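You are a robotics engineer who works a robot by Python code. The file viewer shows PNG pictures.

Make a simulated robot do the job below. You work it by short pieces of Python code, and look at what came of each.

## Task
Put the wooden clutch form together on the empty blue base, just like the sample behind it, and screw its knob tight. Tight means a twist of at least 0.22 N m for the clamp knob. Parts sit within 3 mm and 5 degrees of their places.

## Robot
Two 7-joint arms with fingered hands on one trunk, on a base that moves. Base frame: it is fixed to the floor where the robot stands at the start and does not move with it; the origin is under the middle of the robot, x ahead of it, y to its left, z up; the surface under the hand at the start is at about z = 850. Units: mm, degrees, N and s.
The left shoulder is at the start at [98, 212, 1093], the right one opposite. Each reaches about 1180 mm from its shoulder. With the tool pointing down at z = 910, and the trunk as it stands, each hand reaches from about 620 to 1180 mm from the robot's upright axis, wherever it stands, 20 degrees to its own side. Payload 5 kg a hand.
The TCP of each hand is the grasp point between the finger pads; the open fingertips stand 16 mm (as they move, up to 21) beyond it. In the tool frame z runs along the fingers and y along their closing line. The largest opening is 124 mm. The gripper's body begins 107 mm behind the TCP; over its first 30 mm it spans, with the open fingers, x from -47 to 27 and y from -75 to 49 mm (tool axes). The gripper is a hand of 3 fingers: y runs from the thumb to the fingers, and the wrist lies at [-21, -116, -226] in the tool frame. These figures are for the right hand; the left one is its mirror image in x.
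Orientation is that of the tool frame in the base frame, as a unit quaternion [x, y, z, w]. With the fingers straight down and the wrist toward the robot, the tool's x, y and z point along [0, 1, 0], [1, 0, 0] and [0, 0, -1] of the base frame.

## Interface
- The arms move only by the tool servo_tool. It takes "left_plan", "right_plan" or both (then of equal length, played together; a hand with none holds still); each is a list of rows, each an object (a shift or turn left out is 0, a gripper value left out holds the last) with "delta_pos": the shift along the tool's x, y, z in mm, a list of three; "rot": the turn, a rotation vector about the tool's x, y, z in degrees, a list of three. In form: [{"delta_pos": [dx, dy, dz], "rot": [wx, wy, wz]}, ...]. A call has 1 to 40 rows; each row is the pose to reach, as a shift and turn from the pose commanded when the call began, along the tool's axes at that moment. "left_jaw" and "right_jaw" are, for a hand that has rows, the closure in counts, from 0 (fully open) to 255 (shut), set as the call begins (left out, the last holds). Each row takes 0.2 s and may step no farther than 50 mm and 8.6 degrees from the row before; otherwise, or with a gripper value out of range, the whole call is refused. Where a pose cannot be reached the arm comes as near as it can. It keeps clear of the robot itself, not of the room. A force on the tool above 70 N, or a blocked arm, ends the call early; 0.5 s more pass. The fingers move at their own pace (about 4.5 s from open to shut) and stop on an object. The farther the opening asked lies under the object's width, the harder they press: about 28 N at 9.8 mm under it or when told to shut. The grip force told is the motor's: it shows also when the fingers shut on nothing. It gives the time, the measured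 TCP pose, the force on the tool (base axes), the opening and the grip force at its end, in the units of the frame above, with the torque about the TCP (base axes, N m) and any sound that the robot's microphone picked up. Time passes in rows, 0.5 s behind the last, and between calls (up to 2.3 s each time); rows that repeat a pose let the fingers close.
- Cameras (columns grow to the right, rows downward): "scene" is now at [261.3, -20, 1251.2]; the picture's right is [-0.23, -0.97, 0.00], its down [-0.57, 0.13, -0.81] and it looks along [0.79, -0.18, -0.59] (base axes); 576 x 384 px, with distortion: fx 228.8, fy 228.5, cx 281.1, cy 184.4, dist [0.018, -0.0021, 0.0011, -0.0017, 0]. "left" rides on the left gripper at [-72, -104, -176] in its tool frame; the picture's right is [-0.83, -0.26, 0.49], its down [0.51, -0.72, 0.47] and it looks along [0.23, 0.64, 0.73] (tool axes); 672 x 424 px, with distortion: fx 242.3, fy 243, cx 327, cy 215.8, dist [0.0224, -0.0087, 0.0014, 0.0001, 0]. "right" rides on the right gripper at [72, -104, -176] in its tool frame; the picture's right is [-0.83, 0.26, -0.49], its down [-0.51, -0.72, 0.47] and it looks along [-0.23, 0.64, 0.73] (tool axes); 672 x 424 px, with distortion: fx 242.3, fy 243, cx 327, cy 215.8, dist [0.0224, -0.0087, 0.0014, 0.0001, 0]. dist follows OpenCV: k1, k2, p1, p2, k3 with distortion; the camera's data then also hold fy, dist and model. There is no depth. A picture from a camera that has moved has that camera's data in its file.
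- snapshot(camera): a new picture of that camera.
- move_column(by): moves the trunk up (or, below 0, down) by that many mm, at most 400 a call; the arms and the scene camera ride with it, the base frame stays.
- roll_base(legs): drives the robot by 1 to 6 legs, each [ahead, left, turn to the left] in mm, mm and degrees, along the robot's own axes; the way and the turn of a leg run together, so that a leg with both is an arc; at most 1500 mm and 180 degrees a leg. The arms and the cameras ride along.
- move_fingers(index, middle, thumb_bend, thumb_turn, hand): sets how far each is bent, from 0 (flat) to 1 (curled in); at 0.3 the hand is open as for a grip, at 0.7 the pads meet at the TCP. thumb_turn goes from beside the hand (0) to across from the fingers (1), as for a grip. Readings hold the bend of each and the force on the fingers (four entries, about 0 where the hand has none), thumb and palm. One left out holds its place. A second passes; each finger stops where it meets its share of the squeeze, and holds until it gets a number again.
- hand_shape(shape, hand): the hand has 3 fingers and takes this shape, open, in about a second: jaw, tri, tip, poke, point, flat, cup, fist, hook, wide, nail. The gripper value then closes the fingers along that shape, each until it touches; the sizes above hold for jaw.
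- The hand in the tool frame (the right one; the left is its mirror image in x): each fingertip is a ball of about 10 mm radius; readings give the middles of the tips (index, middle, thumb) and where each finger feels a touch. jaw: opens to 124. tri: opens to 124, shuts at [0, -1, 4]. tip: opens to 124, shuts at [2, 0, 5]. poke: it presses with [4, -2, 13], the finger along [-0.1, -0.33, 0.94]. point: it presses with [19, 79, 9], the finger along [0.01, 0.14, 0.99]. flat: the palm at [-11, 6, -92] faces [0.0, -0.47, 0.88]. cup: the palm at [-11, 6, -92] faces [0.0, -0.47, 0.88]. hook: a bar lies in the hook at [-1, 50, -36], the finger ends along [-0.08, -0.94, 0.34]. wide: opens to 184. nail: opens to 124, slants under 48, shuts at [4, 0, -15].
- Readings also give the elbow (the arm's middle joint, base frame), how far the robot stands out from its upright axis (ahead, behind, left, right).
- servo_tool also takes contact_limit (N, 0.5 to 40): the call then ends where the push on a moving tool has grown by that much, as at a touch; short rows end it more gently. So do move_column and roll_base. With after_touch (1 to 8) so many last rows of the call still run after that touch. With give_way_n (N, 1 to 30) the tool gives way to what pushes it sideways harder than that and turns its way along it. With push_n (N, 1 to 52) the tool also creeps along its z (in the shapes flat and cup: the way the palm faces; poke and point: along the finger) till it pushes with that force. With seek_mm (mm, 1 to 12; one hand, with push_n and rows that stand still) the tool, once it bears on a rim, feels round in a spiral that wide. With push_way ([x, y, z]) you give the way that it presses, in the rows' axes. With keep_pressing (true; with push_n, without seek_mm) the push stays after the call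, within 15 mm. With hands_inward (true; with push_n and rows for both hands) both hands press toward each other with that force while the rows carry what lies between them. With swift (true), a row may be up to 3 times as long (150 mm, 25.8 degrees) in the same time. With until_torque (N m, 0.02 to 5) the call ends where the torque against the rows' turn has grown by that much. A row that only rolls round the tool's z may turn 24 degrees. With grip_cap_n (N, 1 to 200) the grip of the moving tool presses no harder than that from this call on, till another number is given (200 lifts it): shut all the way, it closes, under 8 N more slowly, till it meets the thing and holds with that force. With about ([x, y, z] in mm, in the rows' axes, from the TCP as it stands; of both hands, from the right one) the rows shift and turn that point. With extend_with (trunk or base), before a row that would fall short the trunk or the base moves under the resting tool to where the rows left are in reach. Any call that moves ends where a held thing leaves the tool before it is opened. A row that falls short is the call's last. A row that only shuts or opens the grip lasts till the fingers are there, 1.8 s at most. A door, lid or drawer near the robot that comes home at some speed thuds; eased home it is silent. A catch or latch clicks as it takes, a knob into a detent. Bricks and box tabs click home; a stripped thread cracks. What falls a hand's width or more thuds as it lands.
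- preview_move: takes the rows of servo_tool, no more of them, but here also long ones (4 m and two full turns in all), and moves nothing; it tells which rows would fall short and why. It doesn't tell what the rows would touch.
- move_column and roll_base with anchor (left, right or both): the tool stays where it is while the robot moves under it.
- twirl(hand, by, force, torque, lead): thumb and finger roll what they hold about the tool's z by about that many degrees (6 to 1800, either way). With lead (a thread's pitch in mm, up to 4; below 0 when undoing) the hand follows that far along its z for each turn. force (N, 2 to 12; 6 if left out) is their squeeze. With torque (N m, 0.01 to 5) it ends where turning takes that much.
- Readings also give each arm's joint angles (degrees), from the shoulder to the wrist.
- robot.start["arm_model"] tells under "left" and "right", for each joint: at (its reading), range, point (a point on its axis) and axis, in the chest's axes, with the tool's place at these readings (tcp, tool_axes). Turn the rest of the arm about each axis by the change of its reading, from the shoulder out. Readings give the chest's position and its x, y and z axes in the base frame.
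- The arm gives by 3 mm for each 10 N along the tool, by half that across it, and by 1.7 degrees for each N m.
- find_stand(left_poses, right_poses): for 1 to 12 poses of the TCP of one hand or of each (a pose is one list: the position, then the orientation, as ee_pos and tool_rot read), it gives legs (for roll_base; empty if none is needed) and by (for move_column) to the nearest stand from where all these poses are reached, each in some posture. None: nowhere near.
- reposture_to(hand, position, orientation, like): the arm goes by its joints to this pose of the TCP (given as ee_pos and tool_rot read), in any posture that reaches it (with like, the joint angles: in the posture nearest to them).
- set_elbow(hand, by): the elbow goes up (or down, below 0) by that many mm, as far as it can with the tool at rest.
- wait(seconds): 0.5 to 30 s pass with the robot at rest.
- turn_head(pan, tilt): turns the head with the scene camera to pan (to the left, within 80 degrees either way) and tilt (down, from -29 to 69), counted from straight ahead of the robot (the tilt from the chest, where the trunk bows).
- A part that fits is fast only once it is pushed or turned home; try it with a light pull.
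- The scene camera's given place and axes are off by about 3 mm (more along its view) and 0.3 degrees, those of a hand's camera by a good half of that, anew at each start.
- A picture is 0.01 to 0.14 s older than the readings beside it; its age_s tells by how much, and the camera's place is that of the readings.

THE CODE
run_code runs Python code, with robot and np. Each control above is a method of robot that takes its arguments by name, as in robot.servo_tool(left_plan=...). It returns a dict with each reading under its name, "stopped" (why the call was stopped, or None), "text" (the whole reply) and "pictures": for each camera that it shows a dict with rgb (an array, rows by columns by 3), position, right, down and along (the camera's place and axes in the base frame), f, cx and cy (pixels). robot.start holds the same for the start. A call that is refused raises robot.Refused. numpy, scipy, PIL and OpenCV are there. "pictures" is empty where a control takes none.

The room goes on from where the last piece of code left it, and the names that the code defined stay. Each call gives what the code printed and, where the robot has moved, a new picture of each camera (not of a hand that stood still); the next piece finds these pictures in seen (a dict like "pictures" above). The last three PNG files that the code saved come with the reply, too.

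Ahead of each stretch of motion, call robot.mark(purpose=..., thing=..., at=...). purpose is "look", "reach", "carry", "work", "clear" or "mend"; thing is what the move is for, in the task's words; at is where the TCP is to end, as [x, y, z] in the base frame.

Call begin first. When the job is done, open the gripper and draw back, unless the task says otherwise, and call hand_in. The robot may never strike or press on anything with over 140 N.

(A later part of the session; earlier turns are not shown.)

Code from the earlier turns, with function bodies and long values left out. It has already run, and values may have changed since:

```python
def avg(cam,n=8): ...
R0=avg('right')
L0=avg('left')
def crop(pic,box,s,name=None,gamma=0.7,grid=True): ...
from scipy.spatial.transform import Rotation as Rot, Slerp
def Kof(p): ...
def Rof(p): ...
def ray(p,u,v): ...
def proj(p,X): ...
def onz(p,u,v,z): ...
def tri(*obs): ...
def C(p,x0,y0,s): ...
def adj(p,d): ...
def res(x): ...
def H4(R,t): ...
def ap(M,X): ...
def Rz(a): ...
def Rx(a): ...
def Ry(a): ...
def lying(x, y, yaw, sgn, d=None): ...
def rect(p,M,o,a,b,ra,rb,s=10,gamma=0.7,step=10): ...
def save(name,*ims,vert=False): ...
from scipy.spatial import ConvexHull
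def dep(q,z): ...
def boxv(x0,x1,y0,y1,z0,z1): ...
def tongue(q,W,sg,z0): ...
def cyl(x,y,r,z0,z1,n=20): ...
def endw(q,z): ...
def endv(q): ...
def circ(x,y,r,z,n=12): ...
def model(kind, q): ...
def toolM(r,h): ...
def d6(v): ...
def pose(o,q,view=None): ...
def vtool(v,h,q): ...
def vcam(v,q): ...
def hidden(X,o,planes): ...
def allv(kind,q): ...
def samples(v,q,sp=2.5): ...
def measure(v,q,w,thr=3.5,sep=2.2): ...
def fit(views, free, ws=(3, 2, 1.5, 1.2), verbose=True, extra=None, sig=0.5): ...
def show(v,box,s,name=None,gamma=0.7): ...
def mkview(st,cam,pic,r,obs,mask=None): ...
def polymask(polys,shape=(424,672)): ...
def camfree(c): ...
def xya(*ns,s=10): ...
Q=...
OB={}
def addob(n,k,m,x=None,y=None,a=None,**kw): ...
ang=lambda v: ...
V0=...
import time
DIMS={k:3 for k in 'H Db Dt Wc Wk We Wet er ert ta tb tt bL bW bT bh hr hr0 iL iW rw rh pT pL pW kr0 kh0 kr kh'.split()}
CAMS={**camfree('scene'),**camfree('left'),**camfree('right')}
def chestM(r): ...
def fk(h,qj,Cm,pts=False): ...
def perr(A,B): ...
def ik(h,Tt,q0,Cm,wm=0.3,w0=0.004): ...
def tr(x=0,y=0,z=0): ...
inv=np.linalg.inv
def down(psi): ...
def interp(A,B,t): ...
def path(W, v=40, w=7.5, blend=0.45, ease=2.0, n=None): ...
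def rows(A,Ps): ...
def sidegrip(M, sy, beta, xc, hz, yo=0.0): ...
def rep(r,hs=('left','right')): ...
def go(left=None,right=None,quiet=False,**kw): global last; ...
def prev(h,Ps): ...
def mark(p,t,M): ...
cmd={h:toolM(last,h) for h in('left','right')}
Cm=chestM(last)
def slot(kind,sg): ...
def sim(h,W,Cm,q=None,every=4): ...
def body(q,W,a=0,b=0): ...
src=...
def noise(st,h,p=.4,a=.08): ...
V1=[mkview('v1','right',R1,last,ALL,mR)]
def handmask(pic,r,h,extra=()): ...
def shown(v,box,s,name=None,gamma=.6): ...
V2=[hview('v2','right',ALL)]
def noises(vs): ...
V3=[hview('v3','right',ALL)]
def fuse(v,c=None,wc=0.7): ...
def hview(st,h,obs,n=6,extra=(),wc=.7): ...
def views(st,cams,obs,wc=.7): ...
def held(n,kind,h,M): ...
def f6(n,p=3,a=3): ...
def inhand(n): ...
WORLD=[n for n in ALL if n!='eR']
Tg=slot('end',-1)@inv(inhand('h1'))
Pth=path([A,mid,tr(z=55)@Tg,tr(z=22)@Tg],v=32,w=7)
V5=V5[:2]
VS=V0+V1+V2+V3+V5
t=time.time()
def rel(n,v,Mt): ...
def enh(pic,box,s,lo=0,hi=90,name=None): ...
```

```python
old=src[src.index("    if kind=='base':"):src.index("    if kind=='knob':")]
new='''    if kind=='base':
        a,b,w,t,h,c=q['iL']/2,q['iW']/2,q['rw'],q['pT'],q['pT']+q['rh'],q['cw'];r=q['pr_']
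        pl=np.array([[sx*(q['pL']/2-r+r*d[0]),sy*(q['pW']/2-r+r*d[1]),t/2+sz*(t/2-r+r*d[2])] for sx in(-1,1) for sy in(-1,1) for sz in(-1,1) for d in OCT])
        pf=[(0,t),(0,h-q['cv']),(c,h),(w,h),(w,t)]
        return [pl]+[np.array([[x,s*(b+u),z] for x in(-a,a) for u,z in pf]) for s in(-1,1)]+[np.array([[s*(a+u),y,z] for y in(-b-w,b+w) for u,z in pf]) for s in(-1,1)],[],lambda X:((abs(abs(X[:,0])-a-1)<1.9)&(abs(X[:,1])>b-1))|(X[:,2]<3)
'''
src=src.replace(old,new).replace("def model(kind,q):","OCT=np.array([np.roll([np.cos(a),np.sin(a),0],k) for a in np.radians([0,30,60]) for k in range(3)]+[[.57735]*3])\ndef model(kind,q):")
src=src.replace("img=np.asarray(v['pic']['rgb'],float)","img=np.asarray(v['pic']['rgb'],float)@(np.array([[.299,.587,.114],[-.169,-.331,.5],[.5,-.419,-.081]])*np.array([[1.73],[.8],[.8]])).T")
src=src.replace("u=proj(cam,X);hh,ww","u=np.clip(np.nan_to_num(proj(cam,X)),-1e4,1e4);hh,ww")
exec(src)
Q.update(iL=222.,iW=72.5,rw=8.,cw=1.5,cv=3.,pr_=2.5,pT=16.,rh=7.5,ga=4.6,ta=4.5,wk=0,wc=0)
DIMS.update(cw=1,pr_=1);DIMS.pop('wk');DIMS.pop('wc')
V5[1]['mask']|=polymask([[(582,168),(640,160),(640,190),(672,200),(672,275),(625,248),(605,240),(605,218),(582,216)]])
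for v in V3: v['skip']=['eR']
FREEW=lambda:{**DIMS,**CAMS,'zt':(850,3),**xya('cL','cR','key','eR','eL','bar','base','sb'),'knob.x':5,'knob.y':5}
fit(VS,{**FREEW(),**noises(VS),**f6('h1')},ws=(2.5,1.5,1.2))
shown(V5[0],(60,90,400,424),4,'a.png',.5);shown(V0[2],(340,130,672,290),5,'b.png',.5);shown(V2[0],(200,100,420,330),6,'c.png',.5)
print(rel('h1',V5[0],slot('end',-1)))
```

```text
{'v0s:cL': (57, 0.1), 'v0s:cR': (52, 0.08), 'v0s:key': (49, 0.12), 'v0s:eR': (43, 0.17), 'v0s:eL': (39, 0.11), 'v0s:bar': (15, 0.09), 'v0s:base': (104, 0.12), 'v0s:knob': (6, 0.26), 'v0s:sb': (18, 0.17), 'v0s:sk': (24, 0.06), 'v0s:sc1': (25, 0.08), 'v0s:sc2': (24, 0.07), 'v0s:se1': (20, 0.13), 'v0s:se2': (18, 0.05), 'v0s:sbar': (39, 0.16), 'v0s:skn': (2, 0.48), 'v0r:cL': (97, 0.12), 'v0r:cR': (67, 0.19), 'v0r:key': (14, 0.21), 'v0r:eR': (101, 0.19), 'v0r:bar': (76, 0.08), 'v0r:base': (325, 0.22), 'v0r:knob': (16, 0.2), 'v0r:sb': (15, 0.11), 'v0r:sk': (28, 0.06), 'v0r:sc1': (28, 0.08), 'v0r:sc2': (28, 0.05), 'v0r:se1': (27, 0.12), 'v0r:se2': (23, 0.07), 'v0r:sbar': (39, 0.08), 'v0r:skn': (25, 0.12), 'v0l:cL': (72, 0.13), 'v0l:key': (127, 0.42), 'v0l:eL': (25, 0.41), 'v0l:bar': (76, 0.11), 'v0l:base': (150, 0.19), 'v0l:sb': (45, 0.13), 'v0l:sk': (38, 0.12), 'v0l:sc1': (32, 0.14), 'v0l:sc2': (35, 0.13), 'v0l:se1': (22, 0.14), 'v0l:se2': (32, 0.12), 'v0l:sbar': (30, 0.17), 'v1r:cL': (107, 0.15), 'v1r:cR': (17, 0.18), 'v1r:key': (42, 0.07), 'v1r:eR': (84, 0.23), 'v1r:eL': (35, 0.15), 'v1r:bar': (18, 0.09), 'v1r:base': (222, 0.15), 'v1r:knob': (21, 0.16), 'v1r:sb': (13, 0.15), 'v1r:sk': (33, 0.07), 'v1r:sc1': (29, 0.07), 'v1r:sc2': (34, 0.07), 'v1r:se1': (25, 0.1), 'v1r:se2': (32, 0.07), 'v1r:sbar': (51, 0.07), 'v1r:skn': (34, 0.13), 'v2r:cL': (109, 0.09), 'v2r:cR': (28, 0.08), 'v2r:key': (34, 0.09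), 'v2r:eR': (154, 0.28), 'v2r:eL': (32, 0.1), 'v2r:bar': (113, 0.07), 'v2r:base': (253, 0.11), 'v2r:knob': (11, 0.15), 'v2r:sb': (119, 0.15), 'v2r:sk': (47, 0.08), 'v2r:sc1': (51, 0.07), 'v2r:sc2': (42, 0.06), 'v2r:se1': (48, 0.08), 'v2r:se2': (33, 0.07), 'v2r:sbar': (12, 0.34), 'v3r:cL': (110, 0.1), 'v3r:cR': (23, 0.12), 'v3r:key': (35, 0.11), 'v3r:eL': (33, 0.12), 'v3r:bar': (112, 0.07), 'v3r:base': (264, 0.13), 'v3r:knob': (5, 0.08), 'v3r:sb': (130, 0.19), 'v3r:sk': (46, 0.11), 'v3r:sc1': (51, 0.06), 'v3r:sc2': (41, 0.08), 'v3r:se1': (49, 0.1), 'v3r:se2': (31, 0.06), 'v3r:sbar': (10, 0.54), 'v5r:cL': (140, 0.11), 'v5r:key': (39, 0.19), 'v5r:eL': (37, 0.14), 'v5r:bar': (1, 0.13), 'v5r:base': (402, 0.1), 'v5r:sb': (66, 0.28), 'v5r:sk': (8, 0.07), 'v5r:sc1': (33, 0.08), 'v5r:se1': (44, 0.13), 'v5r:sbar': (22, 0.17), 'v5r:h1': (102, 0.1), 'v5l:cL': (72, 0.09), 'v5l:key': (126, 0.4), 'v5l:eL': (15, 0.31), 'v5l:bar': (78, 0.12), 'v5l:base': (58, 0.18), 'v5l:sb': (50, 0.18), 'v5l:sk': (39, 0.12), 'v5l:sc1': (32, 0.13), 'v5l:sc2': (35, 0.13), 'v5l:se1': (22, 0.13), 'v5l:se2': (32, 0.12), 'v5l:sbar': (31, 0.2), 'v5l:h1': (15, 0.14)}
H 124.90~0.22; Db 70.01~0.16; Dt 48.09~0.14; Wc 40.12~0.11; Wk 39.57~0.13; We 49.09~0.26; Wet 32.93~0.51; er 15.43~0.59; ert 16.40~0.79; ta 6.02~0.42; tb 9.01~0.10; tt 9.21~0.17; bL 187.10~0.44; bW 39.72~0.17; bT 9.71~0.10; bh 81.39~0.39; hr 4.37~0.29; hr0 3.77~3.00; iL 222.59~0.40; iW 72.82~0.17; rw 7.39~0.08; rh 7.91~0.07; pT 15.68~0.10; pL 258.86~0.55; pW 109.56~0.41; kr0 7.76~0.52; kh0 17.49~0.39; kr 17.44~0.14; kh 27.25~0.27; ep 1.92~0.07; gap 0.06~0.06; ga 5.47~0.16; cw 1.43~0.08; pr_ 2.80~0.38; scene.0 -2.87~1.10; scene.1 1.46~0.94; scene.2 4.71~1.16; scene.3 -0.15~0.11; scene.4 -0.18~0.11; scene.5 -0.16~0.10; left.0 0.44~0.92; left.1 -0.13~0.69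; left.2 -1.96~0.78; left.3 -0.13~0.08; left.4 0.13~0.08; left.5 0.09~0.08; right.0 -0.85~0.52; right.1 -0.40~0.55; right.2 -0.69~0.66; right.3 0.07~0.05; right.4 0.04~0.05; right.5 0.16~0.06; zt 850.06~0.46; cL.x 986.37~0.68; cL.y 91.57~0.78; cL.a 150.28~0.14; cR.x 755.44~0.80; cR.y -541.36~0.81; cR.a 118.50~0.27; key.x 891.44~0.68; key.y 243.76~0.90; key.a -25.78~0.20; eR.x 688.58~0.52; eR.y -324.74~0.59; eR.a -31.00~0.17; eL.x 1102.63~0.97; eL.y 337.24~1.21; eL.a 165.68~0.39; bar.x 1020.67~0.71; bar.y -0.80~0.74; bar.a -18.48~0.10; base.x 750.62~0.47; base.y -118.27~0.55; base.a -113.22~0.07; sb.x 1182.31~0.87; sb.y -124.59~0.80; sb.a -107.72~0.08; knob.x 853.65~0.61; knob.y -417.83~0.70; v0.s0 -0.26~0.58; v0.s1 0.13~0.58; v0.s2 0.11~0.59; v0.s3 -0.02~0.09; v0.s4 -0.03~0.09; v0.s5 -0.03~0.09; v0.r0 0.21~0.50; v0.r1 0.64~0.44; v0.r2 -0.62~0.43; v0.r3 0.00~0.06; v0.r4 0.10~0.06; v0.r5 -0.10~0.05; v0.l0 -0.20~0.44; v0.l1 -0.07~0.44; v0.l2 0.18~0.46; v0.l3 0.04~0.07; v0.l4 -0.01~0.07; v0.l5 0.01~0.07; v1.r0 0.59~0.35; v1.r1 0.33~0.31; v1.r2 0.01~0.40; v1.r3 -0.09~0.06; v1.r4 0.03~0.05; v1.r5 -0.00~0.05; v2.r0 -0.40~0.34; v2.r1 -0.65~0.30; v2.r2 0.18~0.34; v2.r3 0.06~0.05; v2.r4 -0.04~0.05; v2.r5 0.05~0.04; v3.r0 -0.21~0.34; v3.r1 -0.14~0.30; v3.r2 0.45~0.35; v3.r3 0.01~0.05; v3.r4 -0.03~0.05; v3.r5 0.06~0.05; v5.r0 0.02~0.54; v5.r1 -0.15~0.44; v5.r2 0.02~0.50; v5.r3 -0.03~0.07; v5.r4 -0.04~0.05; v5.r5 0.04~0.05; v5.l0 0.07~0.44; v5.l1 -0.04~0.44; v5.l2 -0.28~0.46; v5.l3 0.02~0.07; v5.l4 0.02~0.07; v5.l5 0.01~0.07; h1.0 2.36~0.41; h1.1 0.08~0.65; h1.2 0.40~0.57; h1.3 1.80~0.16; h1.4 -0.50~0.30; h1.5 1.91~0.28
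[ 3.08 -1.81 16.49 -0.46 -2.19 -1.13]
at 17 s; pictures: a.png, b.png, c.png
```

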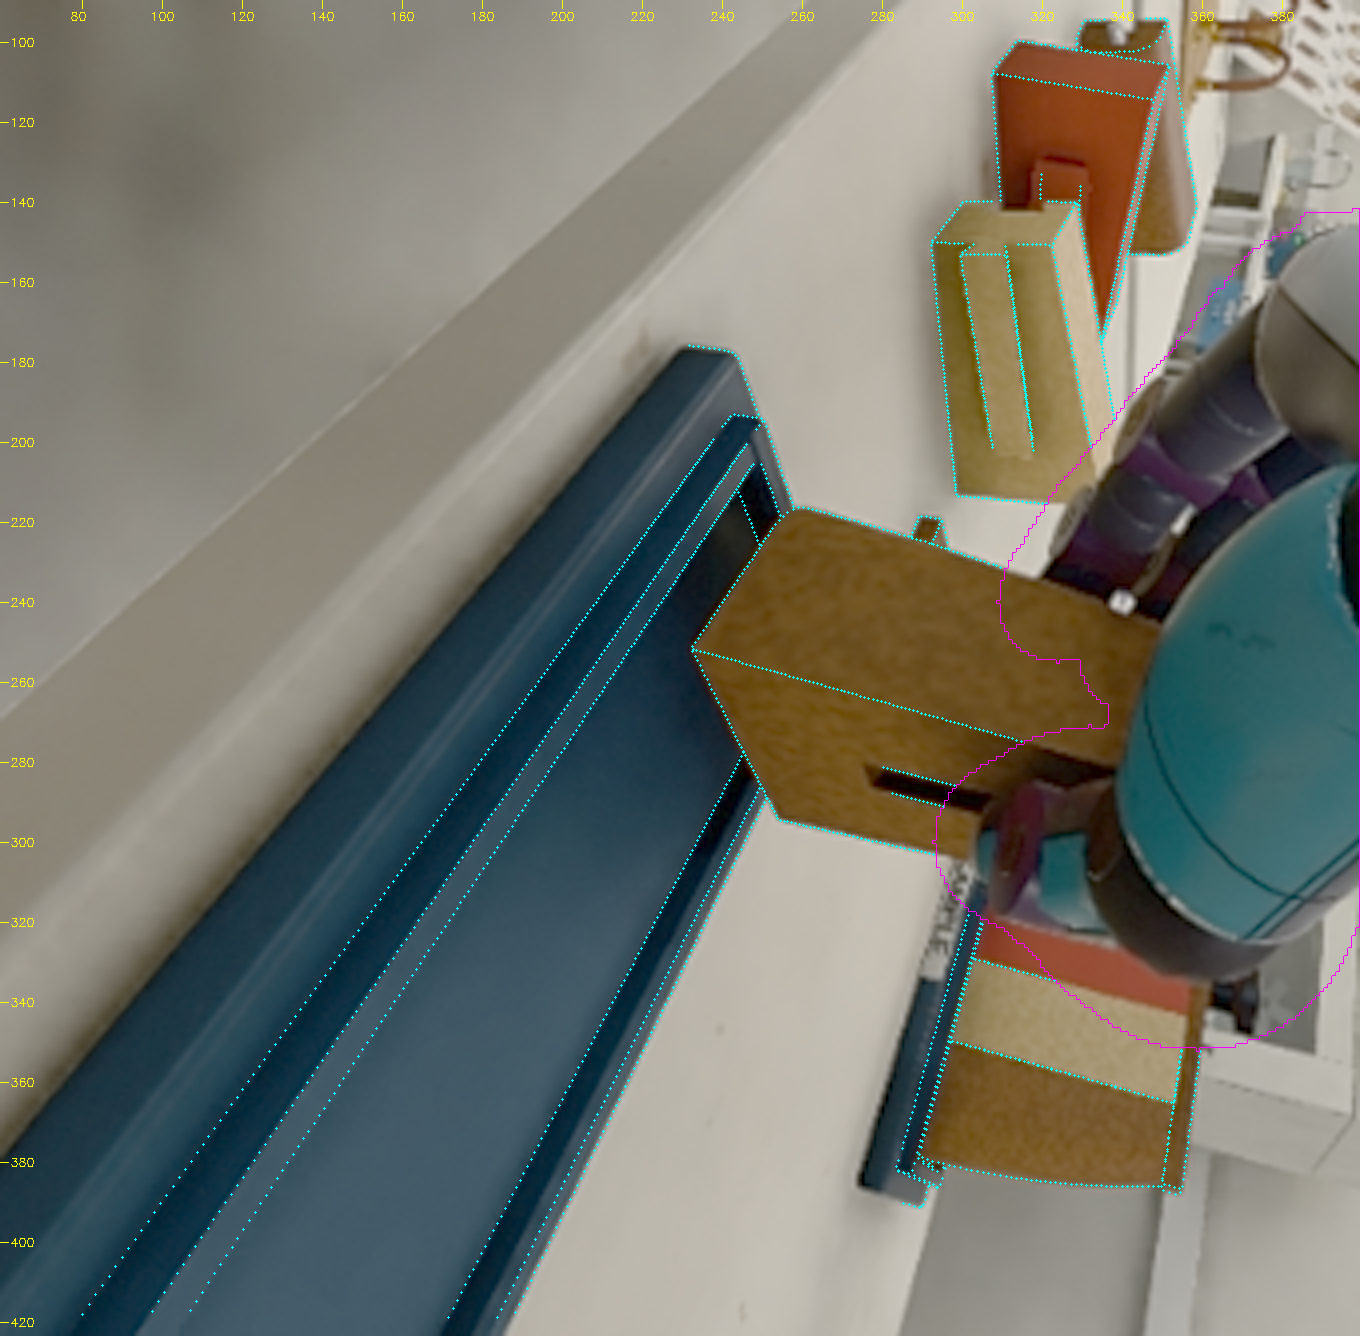

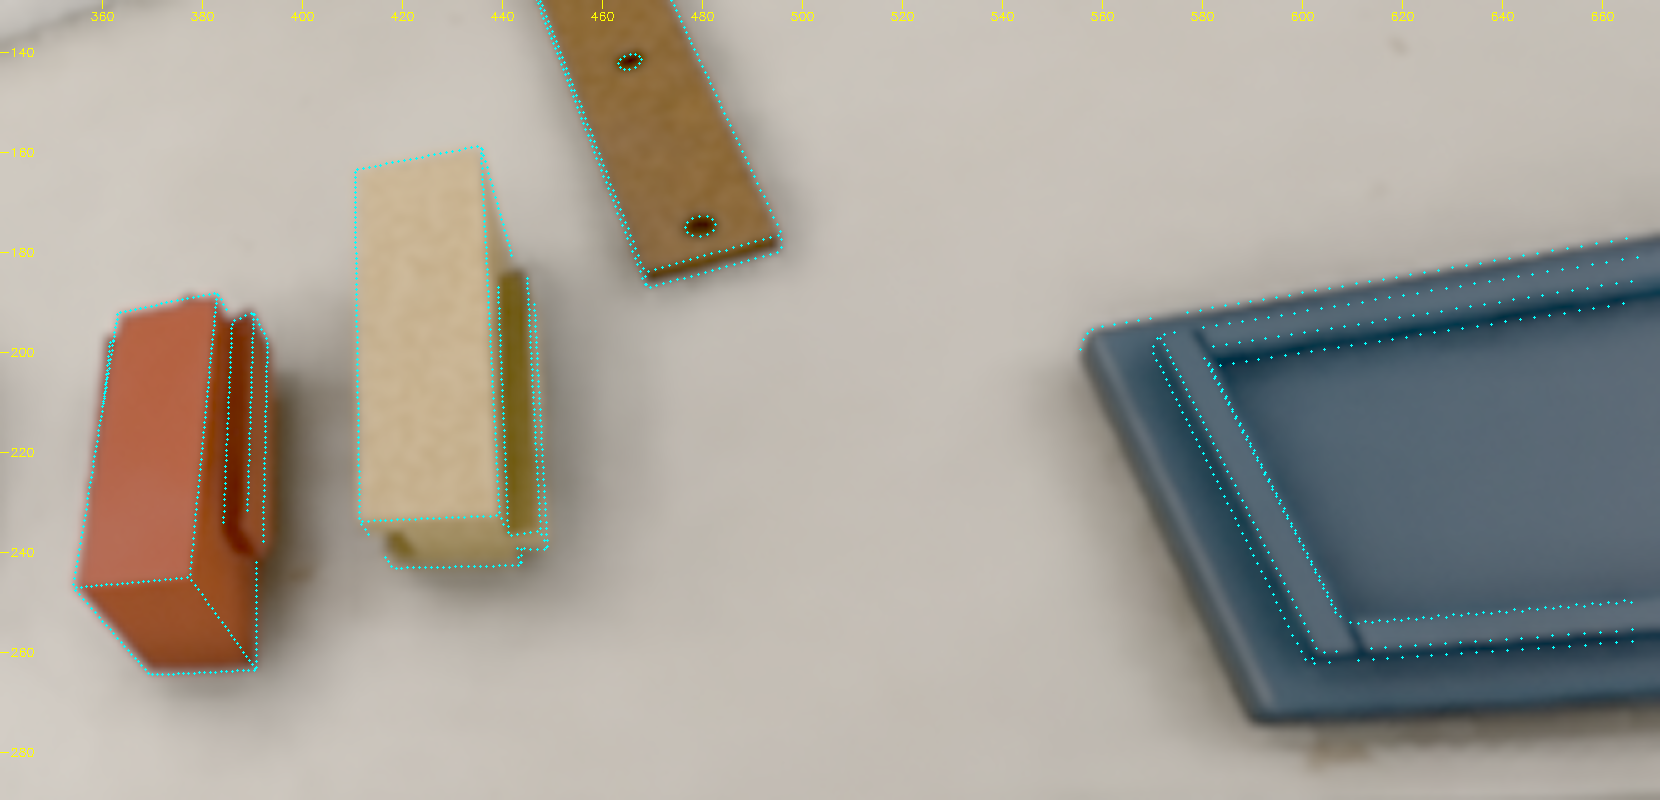

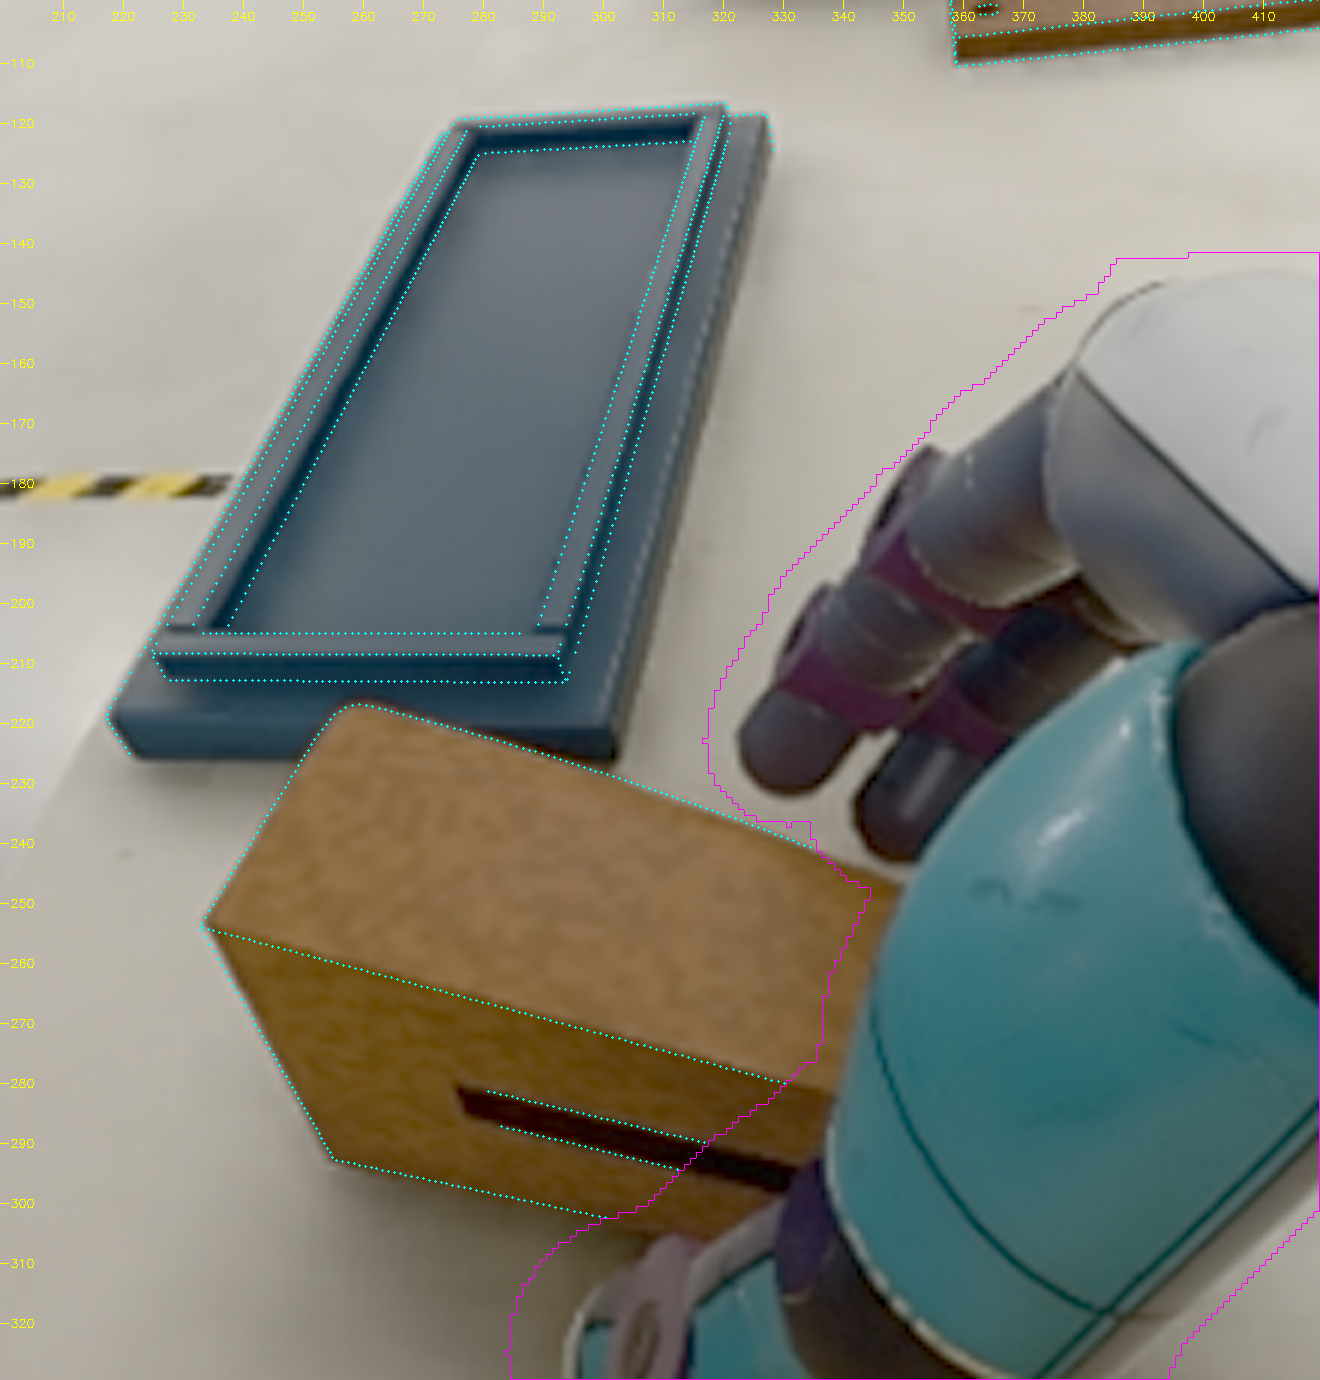

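```python
Q.update(H=125.,Db=70.,Dt=48.,Wc=40.,Wk=39.8,gap=0.1,zt=850.,pT=15.8)
def aim(n,v,Mt,h): return Mt@inv(pose(OB[n],Q,v))@cmd[h]
Tg=aim('h1',V5[0],slot('end',-1),'right');A=cmd['right']
mark('carry','end block of the clutch form',Tg)
Pth=[tr(z=7)@interp(A,Tg,.5)]+[tr(z=z)@Tg for z in(12.5,9,6,3.5,1.5,0.2)]
r=go(right=Pth,contact_limit=6)
V6=views('v6',['right'],WORLD+['h1'])
fit(V6,{**f6('h1'),**noises(V6)},verbose=False);print(rel('h1',V6[0],slot('end',-1)))
shown(V6[0],(160,160,380,360),6,'a.png',.5);
```

```text
t 19.1 stopped None {}
right [778.3, -40.6, 936.2] err [-1.21 -1.2  -0.3  -0.12  0.01 -0.08] F [-0.1, 0.3, -1.5] M [0.01, 0.01, -0.01] w 33.2 g 28.1 
  ff [17.6, 10.6, 0.0, 0.1, 28.4, 0.0] tips [[9.1, 25.5, 5.1], [-15.3, 24.0, 5.1], [0.4, -31.5, 3.2]] 
  q [115.0, 42.8, -79.3, 124.6, 28.2, -67.1, -0.4] elb [467.6, -508.6, 1028.5]
   {'right_touch': [[8.5, 18.8, 5.1], [-15.2, 17.8, 4.5], [0.4, -25.3, 1.4]], "right joints allow a turn about the tool's z of": [190.0, -230.0]}
v6 right read-cmd [-1.14 -1.55 -0.85] rot [ 0.07  0.1  -0.13]
[-2.02  0.56  0.98  0.4   0.89  0.11]
at 19 s; pictures: scene, right, a.png
```

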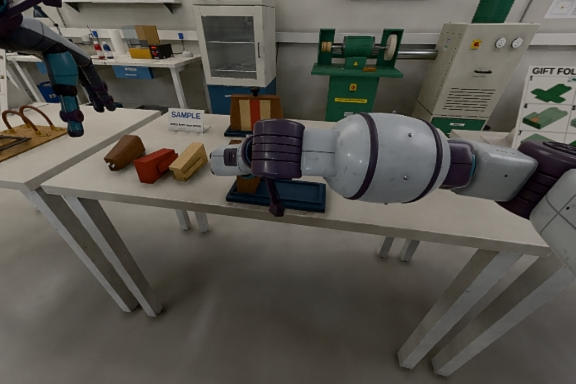

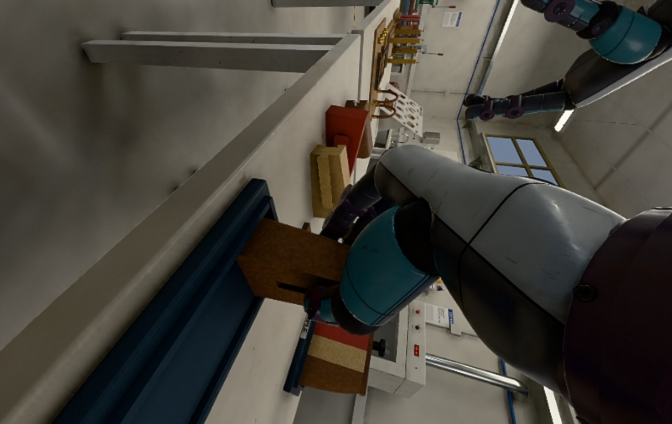

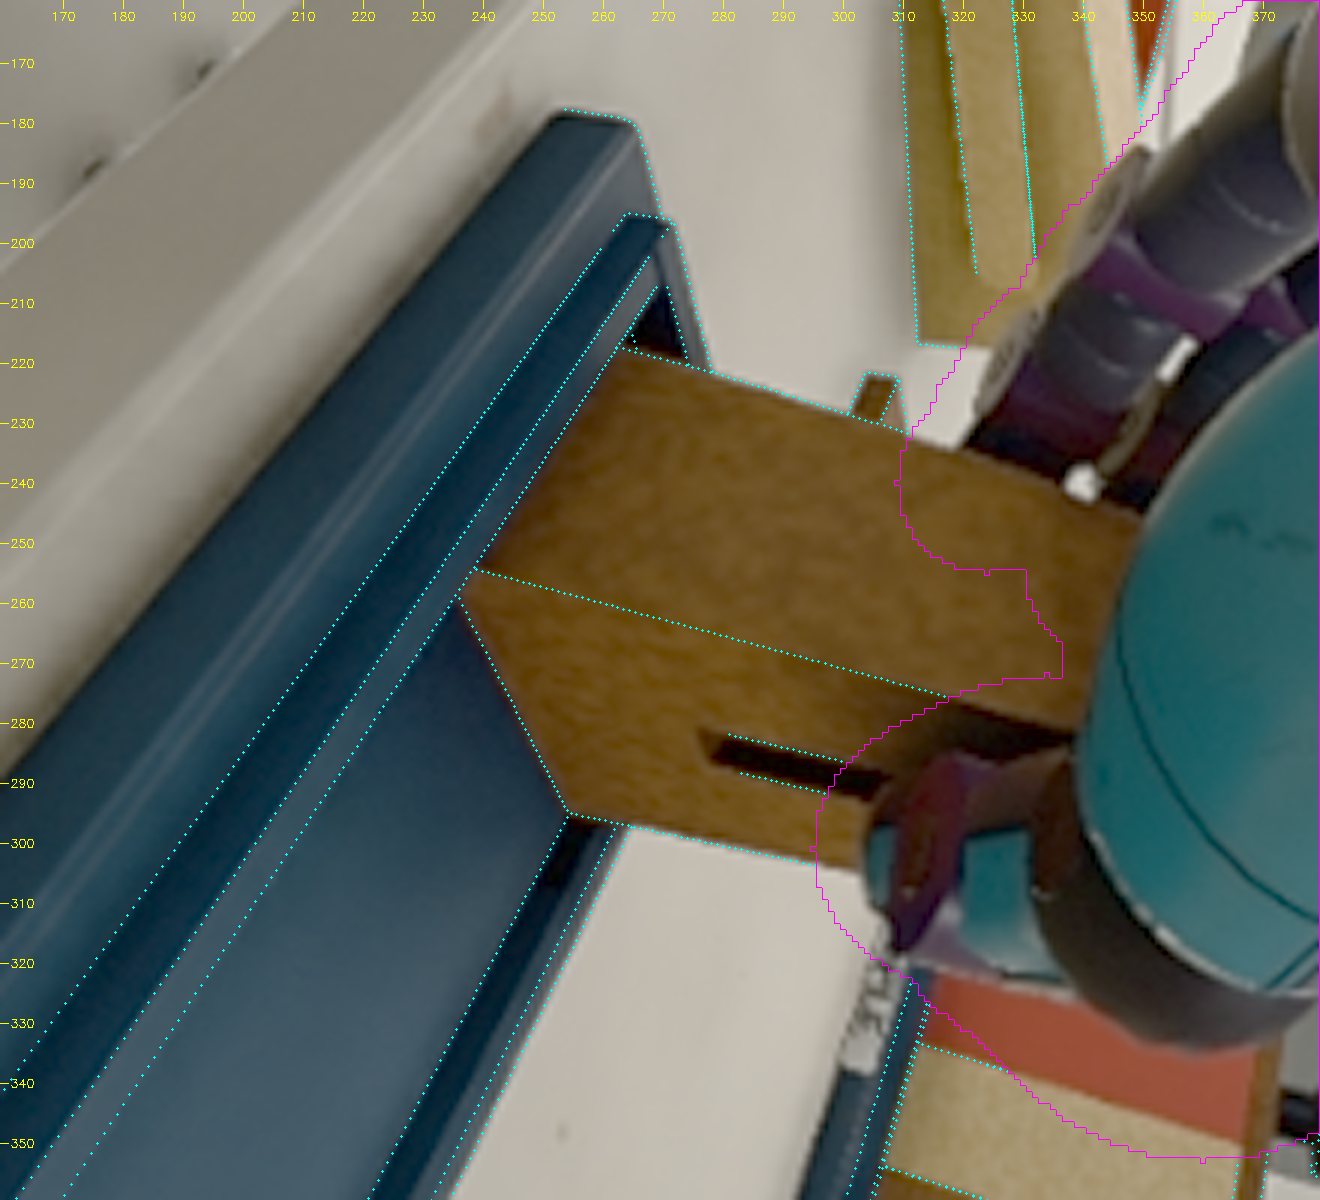

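```python
Tg=aim('h1',V6[0],slot('end',-1),'right');A=cmd['right']
r=go(right=[tr(z=.6)@Tg,tr(z=-.8)@Tg])
V7=views('v7',['right','left'],WORLD+['h1']);V7[1]['mask']|=polymask([[(575,165),(640,160),(640,190),(672,200),(672,280),(615,248),(598,240),(598,218),(575,216)]])
fit(V7,{**f6('h1'),**noises(V7)},verbose=False);print(rel('h1',V7[0],slot('end',-1)))
shown(V7[1],(540,110,672,300),6,'a.png',.5);
```

```text
t 19.8 stopped None {}
right [779.4, -38.1, 935.5] err [-0.59  0.48  0.43 -0.29  0.21 -0.06] F [1.3, -0.2, 1.2] M [0.01, -0.03, 0.01] w 33.2 g 27.5 
  ff [17.8, 10.5, 0.1, 0.0, 28.4, 0.0] tips [[9.1, 25.5, 5.1], [-15.3, 24.0, 5.1], [0.4, -31.5, 3.2]] 
  q [114.5, 42.9, -79.2, 124.7, 26.9, -66.7, 0.1] elb [466.1, -513.9, 1023.8]
   {'right_touch': [[8.9, 18.5, 5.2], [-14.8, 16.9, 4.9], [0.0, -25.1, 1.9]], "right joints allow a turn about the tool's z of": [190.0, -230.0]}
v7 right read-cmd [-1.11 -1.18  0.71] rot [-0.16  0.18 -0.06]
v7 left read-cmd [0.26 0.57 0.65] rot [-0.01 -0.   -0.  ]
[-0.44  0.56 -2.    0.05  0.09  0.14]
at 20 s; pictures: scene, a.png
```

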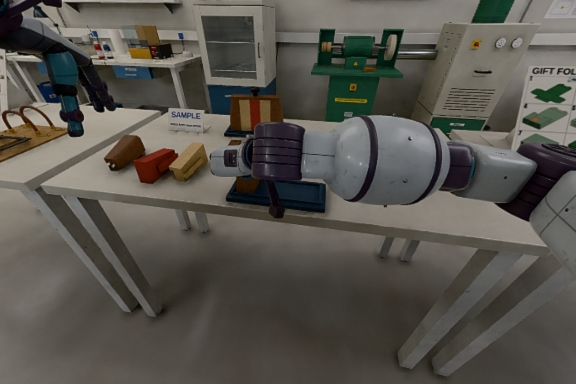

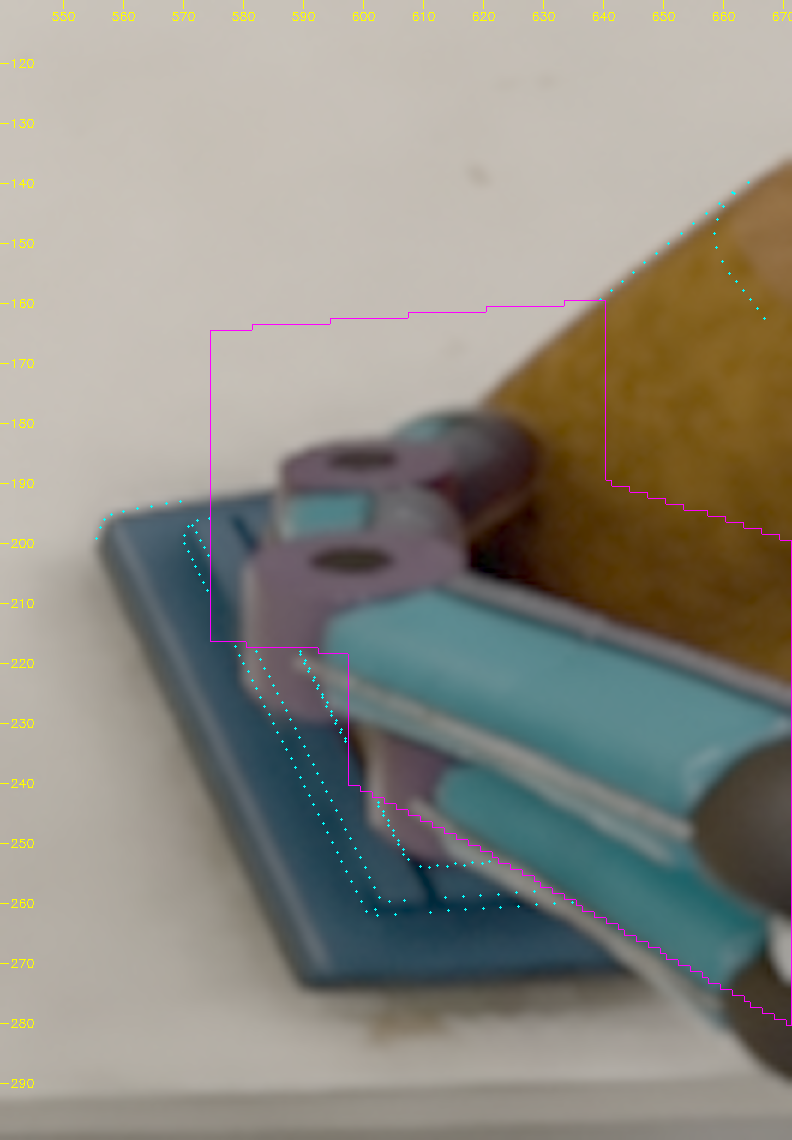

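```python
mark('clear','end block of the clutch form',cmd['right']@tr(z=-80))
r=go(right=[cmd['right']],right_jaw=100)
addob('E1','end','on',p='base',a0=180,f=lambda q:[-(q['Wk']/2+q['Wc']+2*q['gap']),0,q['pT']],x=0,y=0,a=0)
WORLD.append('E1')
V8=views('v8',['right'],WORLD)
fit(V8,{**xya('E1',s=2),**noises(V8)})
```

```text
t 22.2 stopped None {}
right [780.0, -39.9, 935.7] err [ 0.01 -1.32  0.63 -0.27  0.11  0.1 ] F [0.1, 0.5, -0.4] M [0.02, 0.0, -0.01] w 74.9 g 0.1 
  ff [0.0, 0.0, 0.0, 0.0, 0.0, 0.0] tips [[8.6, 47.3, 5.6], [-14.5, 47.1, 4.7], [-0.4, -49.3, 2.8]] 
  q [114.5, 42.7, -79.3, 124.5, 27.0, -66.7, 0.0] elb [467.1, -508.5, 1022.0]
   {'left_mean force': [0.1, -0.08, -0.07], 'right_mean force': [0.07, -0.14, 0.48], "right joints allow a turn about the tool's z of": [190.0, -230.0]}
v8 right read-cmd [-0.05 -1.23 -0.23] rot [-0.15  0.26 -0.01]
{'v8r:cL': (105, 0.12), 'v8r:key': (39, 0.21), 'v8r:eL': (34, 0.17), 'v8r:bar': (2, 0.16), 'v8r:base': (363, 0.1), 'v8r:sb': (41, 0.27), 'v8r:sc1': (28, 0.1), 'v8r:se1': (47, 0.11), 'v8r:sbar': (16, 0.12), 'v8r:skn': (5, 0.09), 'v8r:E1': (130, 0.08)}
E1.x 0.58~0.20; E1.y -0.29~0.28; E1.a 0.37~0.14; v8.r0 -0.14~0.04; v8.r1 0.02~0.18; v8.r2 0.50~0.16; v8.r3 0.00~0.03; v8.r4 -0.13~0.03; v8.r5 -0.05~0.02
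at 22 s; pictures: scene, right
```

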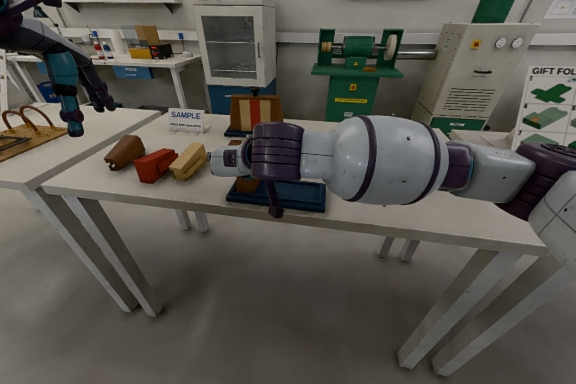

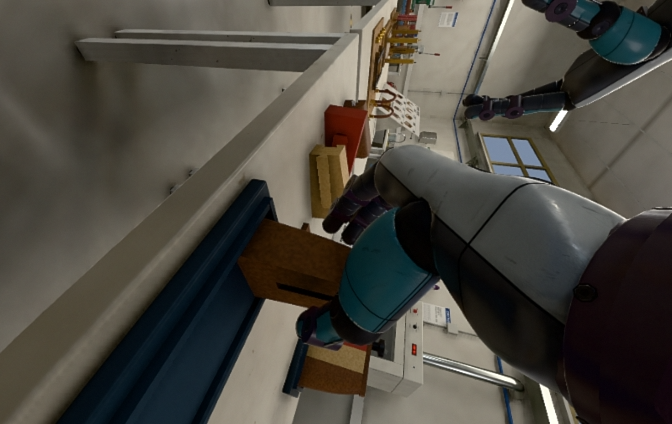

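```python
def hand_spheres(h,w):
    sx=1 if h=='right' else -1;y=w/2+10;S_=[]
    for t,root in(([8.5,y,5],[8,42,-85]),([-15.5,y,5],[-17,42,-85]),([0,-y-1,3],[0,-54,-62])):
        t=np.array(t,float);root=np.array(root,float);mid=t+[0,np.sign(t[1])*max(0,(70-y)*.3),-26]
        for s in np.linspace(0,1,4): S_.append([*(t*(1-s)+mid*s),10+3*s]);S_.append([*(mid*(1-s)+root*s),13+3*s])
    S_+=[[-8,25,-115,32],[-8,-15,-125,35],[-5,-50,-105,28],[-15,-50,-150,38],[-20,-85,-185,42],[-21,-116,-226,55],[72,-104,-176,22],[40,-100,-185,12]]
    S_=np.array(S_);S_[:,0]*=sx;return S_
def clear(h,Ps,w,obs,heldn=None):
    S_=hand_spheres(h,w)
    if heldn:
        V=np.vstack(model(OB[heldn]['k'],Q)[0]);hh=ConvexHull(V);E=np.vstack([V[s[a]]*(1-t)+V[s[b]]*t for s in hh.simplices for a,b in((0,1),(1,2),(0,2)) for t in(0,.25,.5,.75)])
        S_=np.vstack([S_,np.c_[ap(inhand(heldn),E),np.zeros(len(E))]])
    Dn=[interp(a,b,t) for a,b in zip([cmd[h]]+list(Ps),Ps) for t in(.33,.67,1)];X=np.array([ap(p,S_[:,:3]) for p in Dn]);o={}
    for n in obs:
        M=pose(OB[n],Q);d=1e9*np.ones(X.shape[:2])
        for V in model(OB[n]['k'],Q)[0]:
            E=ConvexHull(ap(M,V)).equations;d=np.minimum(d,(X@E[:,:3].T+E[:,3]).max(2)-S_[:,3])
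        if d.min()<40: i=np.unravel_index(d.argmin(),d.shape);o[n]=(round(float(d.min()),1),'row',int(i[0]//3),'s',int(i[1]))
    o['table']=round(float((X[:,:,2]-S_[:,3]).min()-850),1);print(h,len(Ps),o)
def pv(h,Ps):
    st=int(np.ceil(len(Ps)/40));r=robot.preview_move(**{h+'_plan':rows(cmd[h],Ps[::-1][::st][::-1])});print(r['text'].split('\n')[0])
McR=pose(OB['cR'],Q);GcR=sidegrip(McR,-1,43,4.0,64)@tr(x=3.3,z=-4.7)
stand=H4(Rz(Q['cR.a']+90-70),[745,-380,850])
def topgrip(sx,hz=104,h='right'):
    x=np.array([sx,0,0.]);z=np.array([0,0,-1.]);return H4(np.c_[x,np.cross(z,x),z],[0,0,hz])@tr(x=3.0 if h=='right' else -3.0,y=1.2,z=-4.7)
G2=topgrip(1)
Mb=pose(OB['base'],Q);uu,vv=Mb[:3,0],Mb[:3,1];ez=np.array([0,0,1.])
WR=[cmd['right'],tr(*(-vv*60+ez*75))@cmd['right'],tr(z=25)@McR@GcR@tr(z=-65),McR@GcR,tr(z=60)@McR@GcR,stand@GcR,tr(z=110)@stand@GcR,tr(z=60)@stand@G2,stand@G2,tr(z=150)@slot('cheek',-1)@G2,slot('cheek',-1)@G2]
sim('right',WR,Cm);pv('right',WR[1:])
MeL=pose(OB['eL'],Q);GeL=sidegrip(MeL,1,40,23.5,64)@tr(x=-1.5,z=-4.3)
WL=[cmd['left'],tr(z=35)@MeL@GeL@tr(z=-65),MeL@GeL,tr(z=150)@MeL@GeL,tr(z=60)@slot('end',1)@GeL,slot('end',1)@GeL]
sim('left',WL,Cm);pv('left',WL[1:])
PR=path(WR[:3]);PL=path([WL[0],tr(z=30)@interp(WL[0],WL[1],.6),WL[1]]);n=max(len(PR),len(PL))
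PR=path(WR[:3],n=n);PL=path([WL[0],tr(z=30)@interp(WL[0],WL[1],.6),WL[1]],n=n)
clear('right',PR,75,WORLD);clear('left',PL,124,WORLD)
```

```text
[ 725.  -15. 1010.] [119.  40. -75. 131.  34. -77.   1.] e 0.0 elb [ 485. -492. 1058.] wr [ 517.  -60. 1150.]
[ 694. -437.  945.] [109.  79. -71. 132.  32. -75.  12.] e 0.0 elb [ 218. -676. 1068.] wr [ 514. -348. 1100.]
[ 719. -482.  880.] [102.  81. -72. 126.  25. -65.  13.] e 0.0 elb [ 201. -680. 1058.] wr [ 538. -393. 1035.]
[ 719. -482.  940.] [105.  81. -67. 127.  32. -69.   8.] e 0.0 elb [ 202. -680. 1067.] wr [ 538. -393. 1095.]
[ 741. -378.  920.] [ 61.  76. -21. 124.  46. -59. 102.] e 0.0 elb [ 183. -673.  987.] wr [ 543. -428. 1070.]
[ 741. -378. 1030.] [ 76.  74. -21. 123.  56. -71.  97.] e 0.0 elb [ 215. -669. 1004.] wr [ 543. -428. 1180.]
[ 744. -377. 1019.] [102.  62. -39.  98.  94. -86. -17.] e 0.0 elb [ 329. -626. 1022.] wr [ 683. -478. 1244.]
[ 744. -377.  959.] [103.  67. -50. 100.  97. -76. -20.] e 0.0 elb [ 300. -643. 1033.] wr [ 683. -478. 1184.]
[ 769.  -79. 1124.] [ 145.   34.  -83.  102.   72. -104.   86.] e 0.0 elb [ 490. -448. 1234.] wr [ 654.  -53. 1350.]
[769. -79. 974.] [141.  36. -95. 110.  66. -93.  95.] e 0.0 elb [ 491. -465. 1195.] wr [ 654.  -53. 1200.]
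every row is in reach
[979. 344. 953.] [  98.   45.  -36.   69.  103.  -68. -116.] e 0.0 elb [424. 532. 952.] wr [ 841.  499. 1099.]
[1031.  331.  880.] [  97.   36.  -33.   57.   99.  -68. -125.] e 0.0 elb [460. 477. 928.] wr [ 892.  486. 1027.]
[1031.  331. 1030.] [ 108.   36.  -34.   56.   97.  -75. -116.] e 0.0 elb [ 485.  477. 1002.] wr [ 892.  486. 1177.]
[ 719. -196.  994.] [ 126.   -7.  -78.   37.  133. -111.  -43.] e 0.0 elb [ 568.  120. 1102.] wr [ 913. -153. 1153.]
[ 719. -196.  934.] [ 123.   -6.  -82.   38.  133. -108.  -46.] e 0.0 elb [ 568.  125. 1076.] wr [ 913. -153. 1093.]
every row is in reach
right 18 {'cR': (25.6, 'row', 17, 's', 0), 'E1': (-1.2, 'row', 5, 's', 0), 'table': 67.3}
left 18 {'key': (25.0, 'row', 17, 's', 2), 'table': 82.9}
at 22 s; pictures: scene
```

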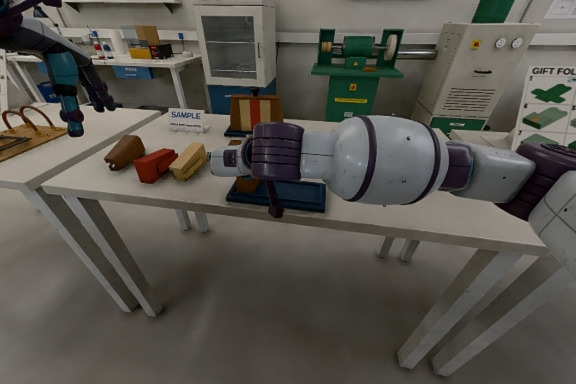

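```python
W1=tr(*(-vv*75+ez*105))@cmd['right']
PR=path([WR[0],W1,tr(z=25)@interp(W1,WR[2],.6),WR[2]],blend=.35);n=len(PR)
PL=path([WL[0],tr(z=30)@interp(WL[0],WL[1],.6),WL[1]],n=n)
clear('right',PR,75,WORLD);clear('right',PR[3:],75,WORLD);clear('left',PL,124,WORLD);pv('right',PR);pv('left',PL)
```

```text
right 16 {'cR': (25.6, 'row', 15, 's', 0), 'E1': (12.8, 'row', 2, 's', 16), 'table': 67.9}
right 13 {'cR': (25.6, 'row', 12, 's', 0), 'E1': (16.4, 'row', 0, 's', 16), 'table': 74.8}
left 16 {'key': (25.0, 'row', 15, 's', 2), 'table': 82.9}
every row is in reach
every row is in reach
at 22 s; pictures: scene
```

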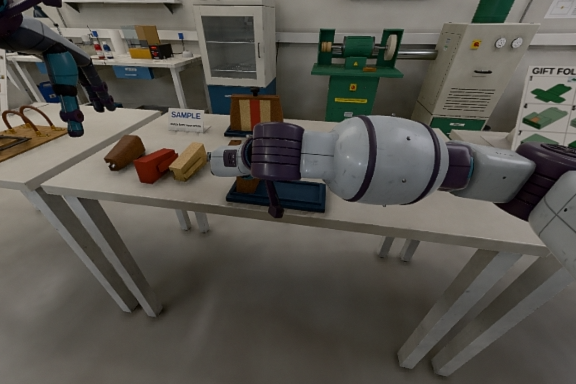

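```python
mark('reach','second end block of the clutch form',MeL@GeL)
r=go(left=PL,right=PR,left_jaw=95,right_jaw=88)
V9=views('v9',['right','left','scene'],WORLD)
fit(V9,{**xya('E1','eL','cR',s=3),**noises(V9),**{k:(Q[k],v[1]*.6) for k,v in camfree('left').items()}})
shown(V9[0],(180,100,480,424),4,'a.png');shown(V9[1],(200,60,560,424),4,'b.png');
```

```text
t 25.8 stopped None {}
left [978.6, 345.6, 952.5] err [-0.59  1.11 -0.25 -0.1  -0.21  0.03] F [0.2, -0.4, 0.2] M [-0.03, 0.02, -0.01] w 78.7 g 0.2 
  ff [0.1, 0.1, 0.0, 0.0, 0.0, 0.0] tips [[-8.0, 47.7, 4.8], [14.5, 48.3, 4.6], [0.4, -49.7, 4.4]] 
  q [94.0, 40.2, -24.9, 69.8, 95.1, -73.3, -114.4] elb [431.9, 508.2, 924.0]
right [692.7, -436.0, 945.3] err [-1.61  1.18  0.76 -0.06  0.01 -0.1 ] F [-0.6, 0.1, 0.1] M [0.0, 0.01, 0.0] w 79.9 g 0.0 
  ff [0.0, 0.1, 0.0, 0.0, 0.1, 0.0] tips [[8.1, 49.7, 4.7], [-15.8, 50.8, 5.0], [0.6, -51.1, 3.4]] 
  q [110.6, 79.3, -72.4, 132.6, 31.4, -75.2, 12.0] elb [220.2, -677.2, 1070.1]
   {"left joints allow a turn about the tool's z of": [100.0, -350.0], "right joints allow a turn about the tool's z of": [70.0, -200.0]}
v9 right read-cmd [-1.66  1.3   0.44] rot [-0.04 -0.17 -0.09]
v9 left read-cmd [-0.66  1.63 -0.21] rot [-0.06 -0.19  0.04]
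{'v9r:cR': (154, 0.15), 'v9r:base': (43, 0.13), 'v9r:knob': (35, 0.19), 'v9r:sb': (62, 0.32), 'v9r:sk': (41, 0.12), 'v9r:sc1': (41, 0.08), 'v9r:sc2': (23, 0.13), 'v9r:se1': (39, 0.13), 'v9r:sbar': (40, 0.15), 'v9r:skn': (18, 0.25), 'v9l:cL': (79, 0.08), 'v9l:key': (121, 0.1), 'v9l:eL': (139, 0.24), 'v9l:bar': (16, 0.14), 'v9l:base': (26, 0.31), 'v9l:knob': (9, 0.27), 'v9l:sb': (17, 0.38), 'v9l:se1': (1, 0.43), 'v9l:E1': (34, 0.16), 'v9s:cL': (58, 0.1), 'v9s:cR': (41, 0.11), 'v9s:key': (41, 0.08), 'v9s:eL': (38, 0.18), 'v9s:bar': (15, 0.06), 'v9s:base': (101, 0.13), 'v9s:knob': (15, 0.17), 'v9s:sb': (18, 0.12), 'v9s:sk': (24, 0.06), 'v9s:sc1': (25, 0.06), 'v9s:sc2': (24, 0.09), 'v9s:se1': (20, 0.13), 'v9s:se2': (18, 0.09), 'v9s:sbar': (38, 0.13), 'v9s:skn': (2, 0.56), 'v9s:E1': (51, 0.17)}
E1.x 0.71~0.32; E1.y -0.68~0.46; E1.a 0.75~0.77; eL.x 1103.50~0.29; eL.y 337.82~0.31; eL.a 165.77~0.14; cR.x 755.01~0.36; cR.y -541.68~0.31; cR.a 118.34~0.16; v9.r0 0.61~0.18; v9.r1 0.44~0.28; v9.r2 -1.96~0.24; v9.r3 0.03~0.02; v9.r4 0.07~0.05; v9.r5 0.03~0.03; v9.l0 -0.07~0.49; v9.l1 -0.29~0.52; v9.l2 -0.48~0.52; v9.l3 0.05~0.08; v9.l4 -0.01~0.07; v9.l5 0.04~0.07; v9.s0 -0.21~0.49; v9.s1 0.29~0.44; v9.s2 0.20~0.37; v9.s3 -0.02~0.04; v9.s4 -0.03~0.03; v9.s5 -0.02~0.03; left.0 0.27~0.52; left.1 -0.22~0.53; left.2 -4.18~0.61; left.3 -0.16~0.08; left.4 0.18~0.07; left.5 0.13~0.07
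at 26 s; pictures: scene, right, left, a.png, b.png
```

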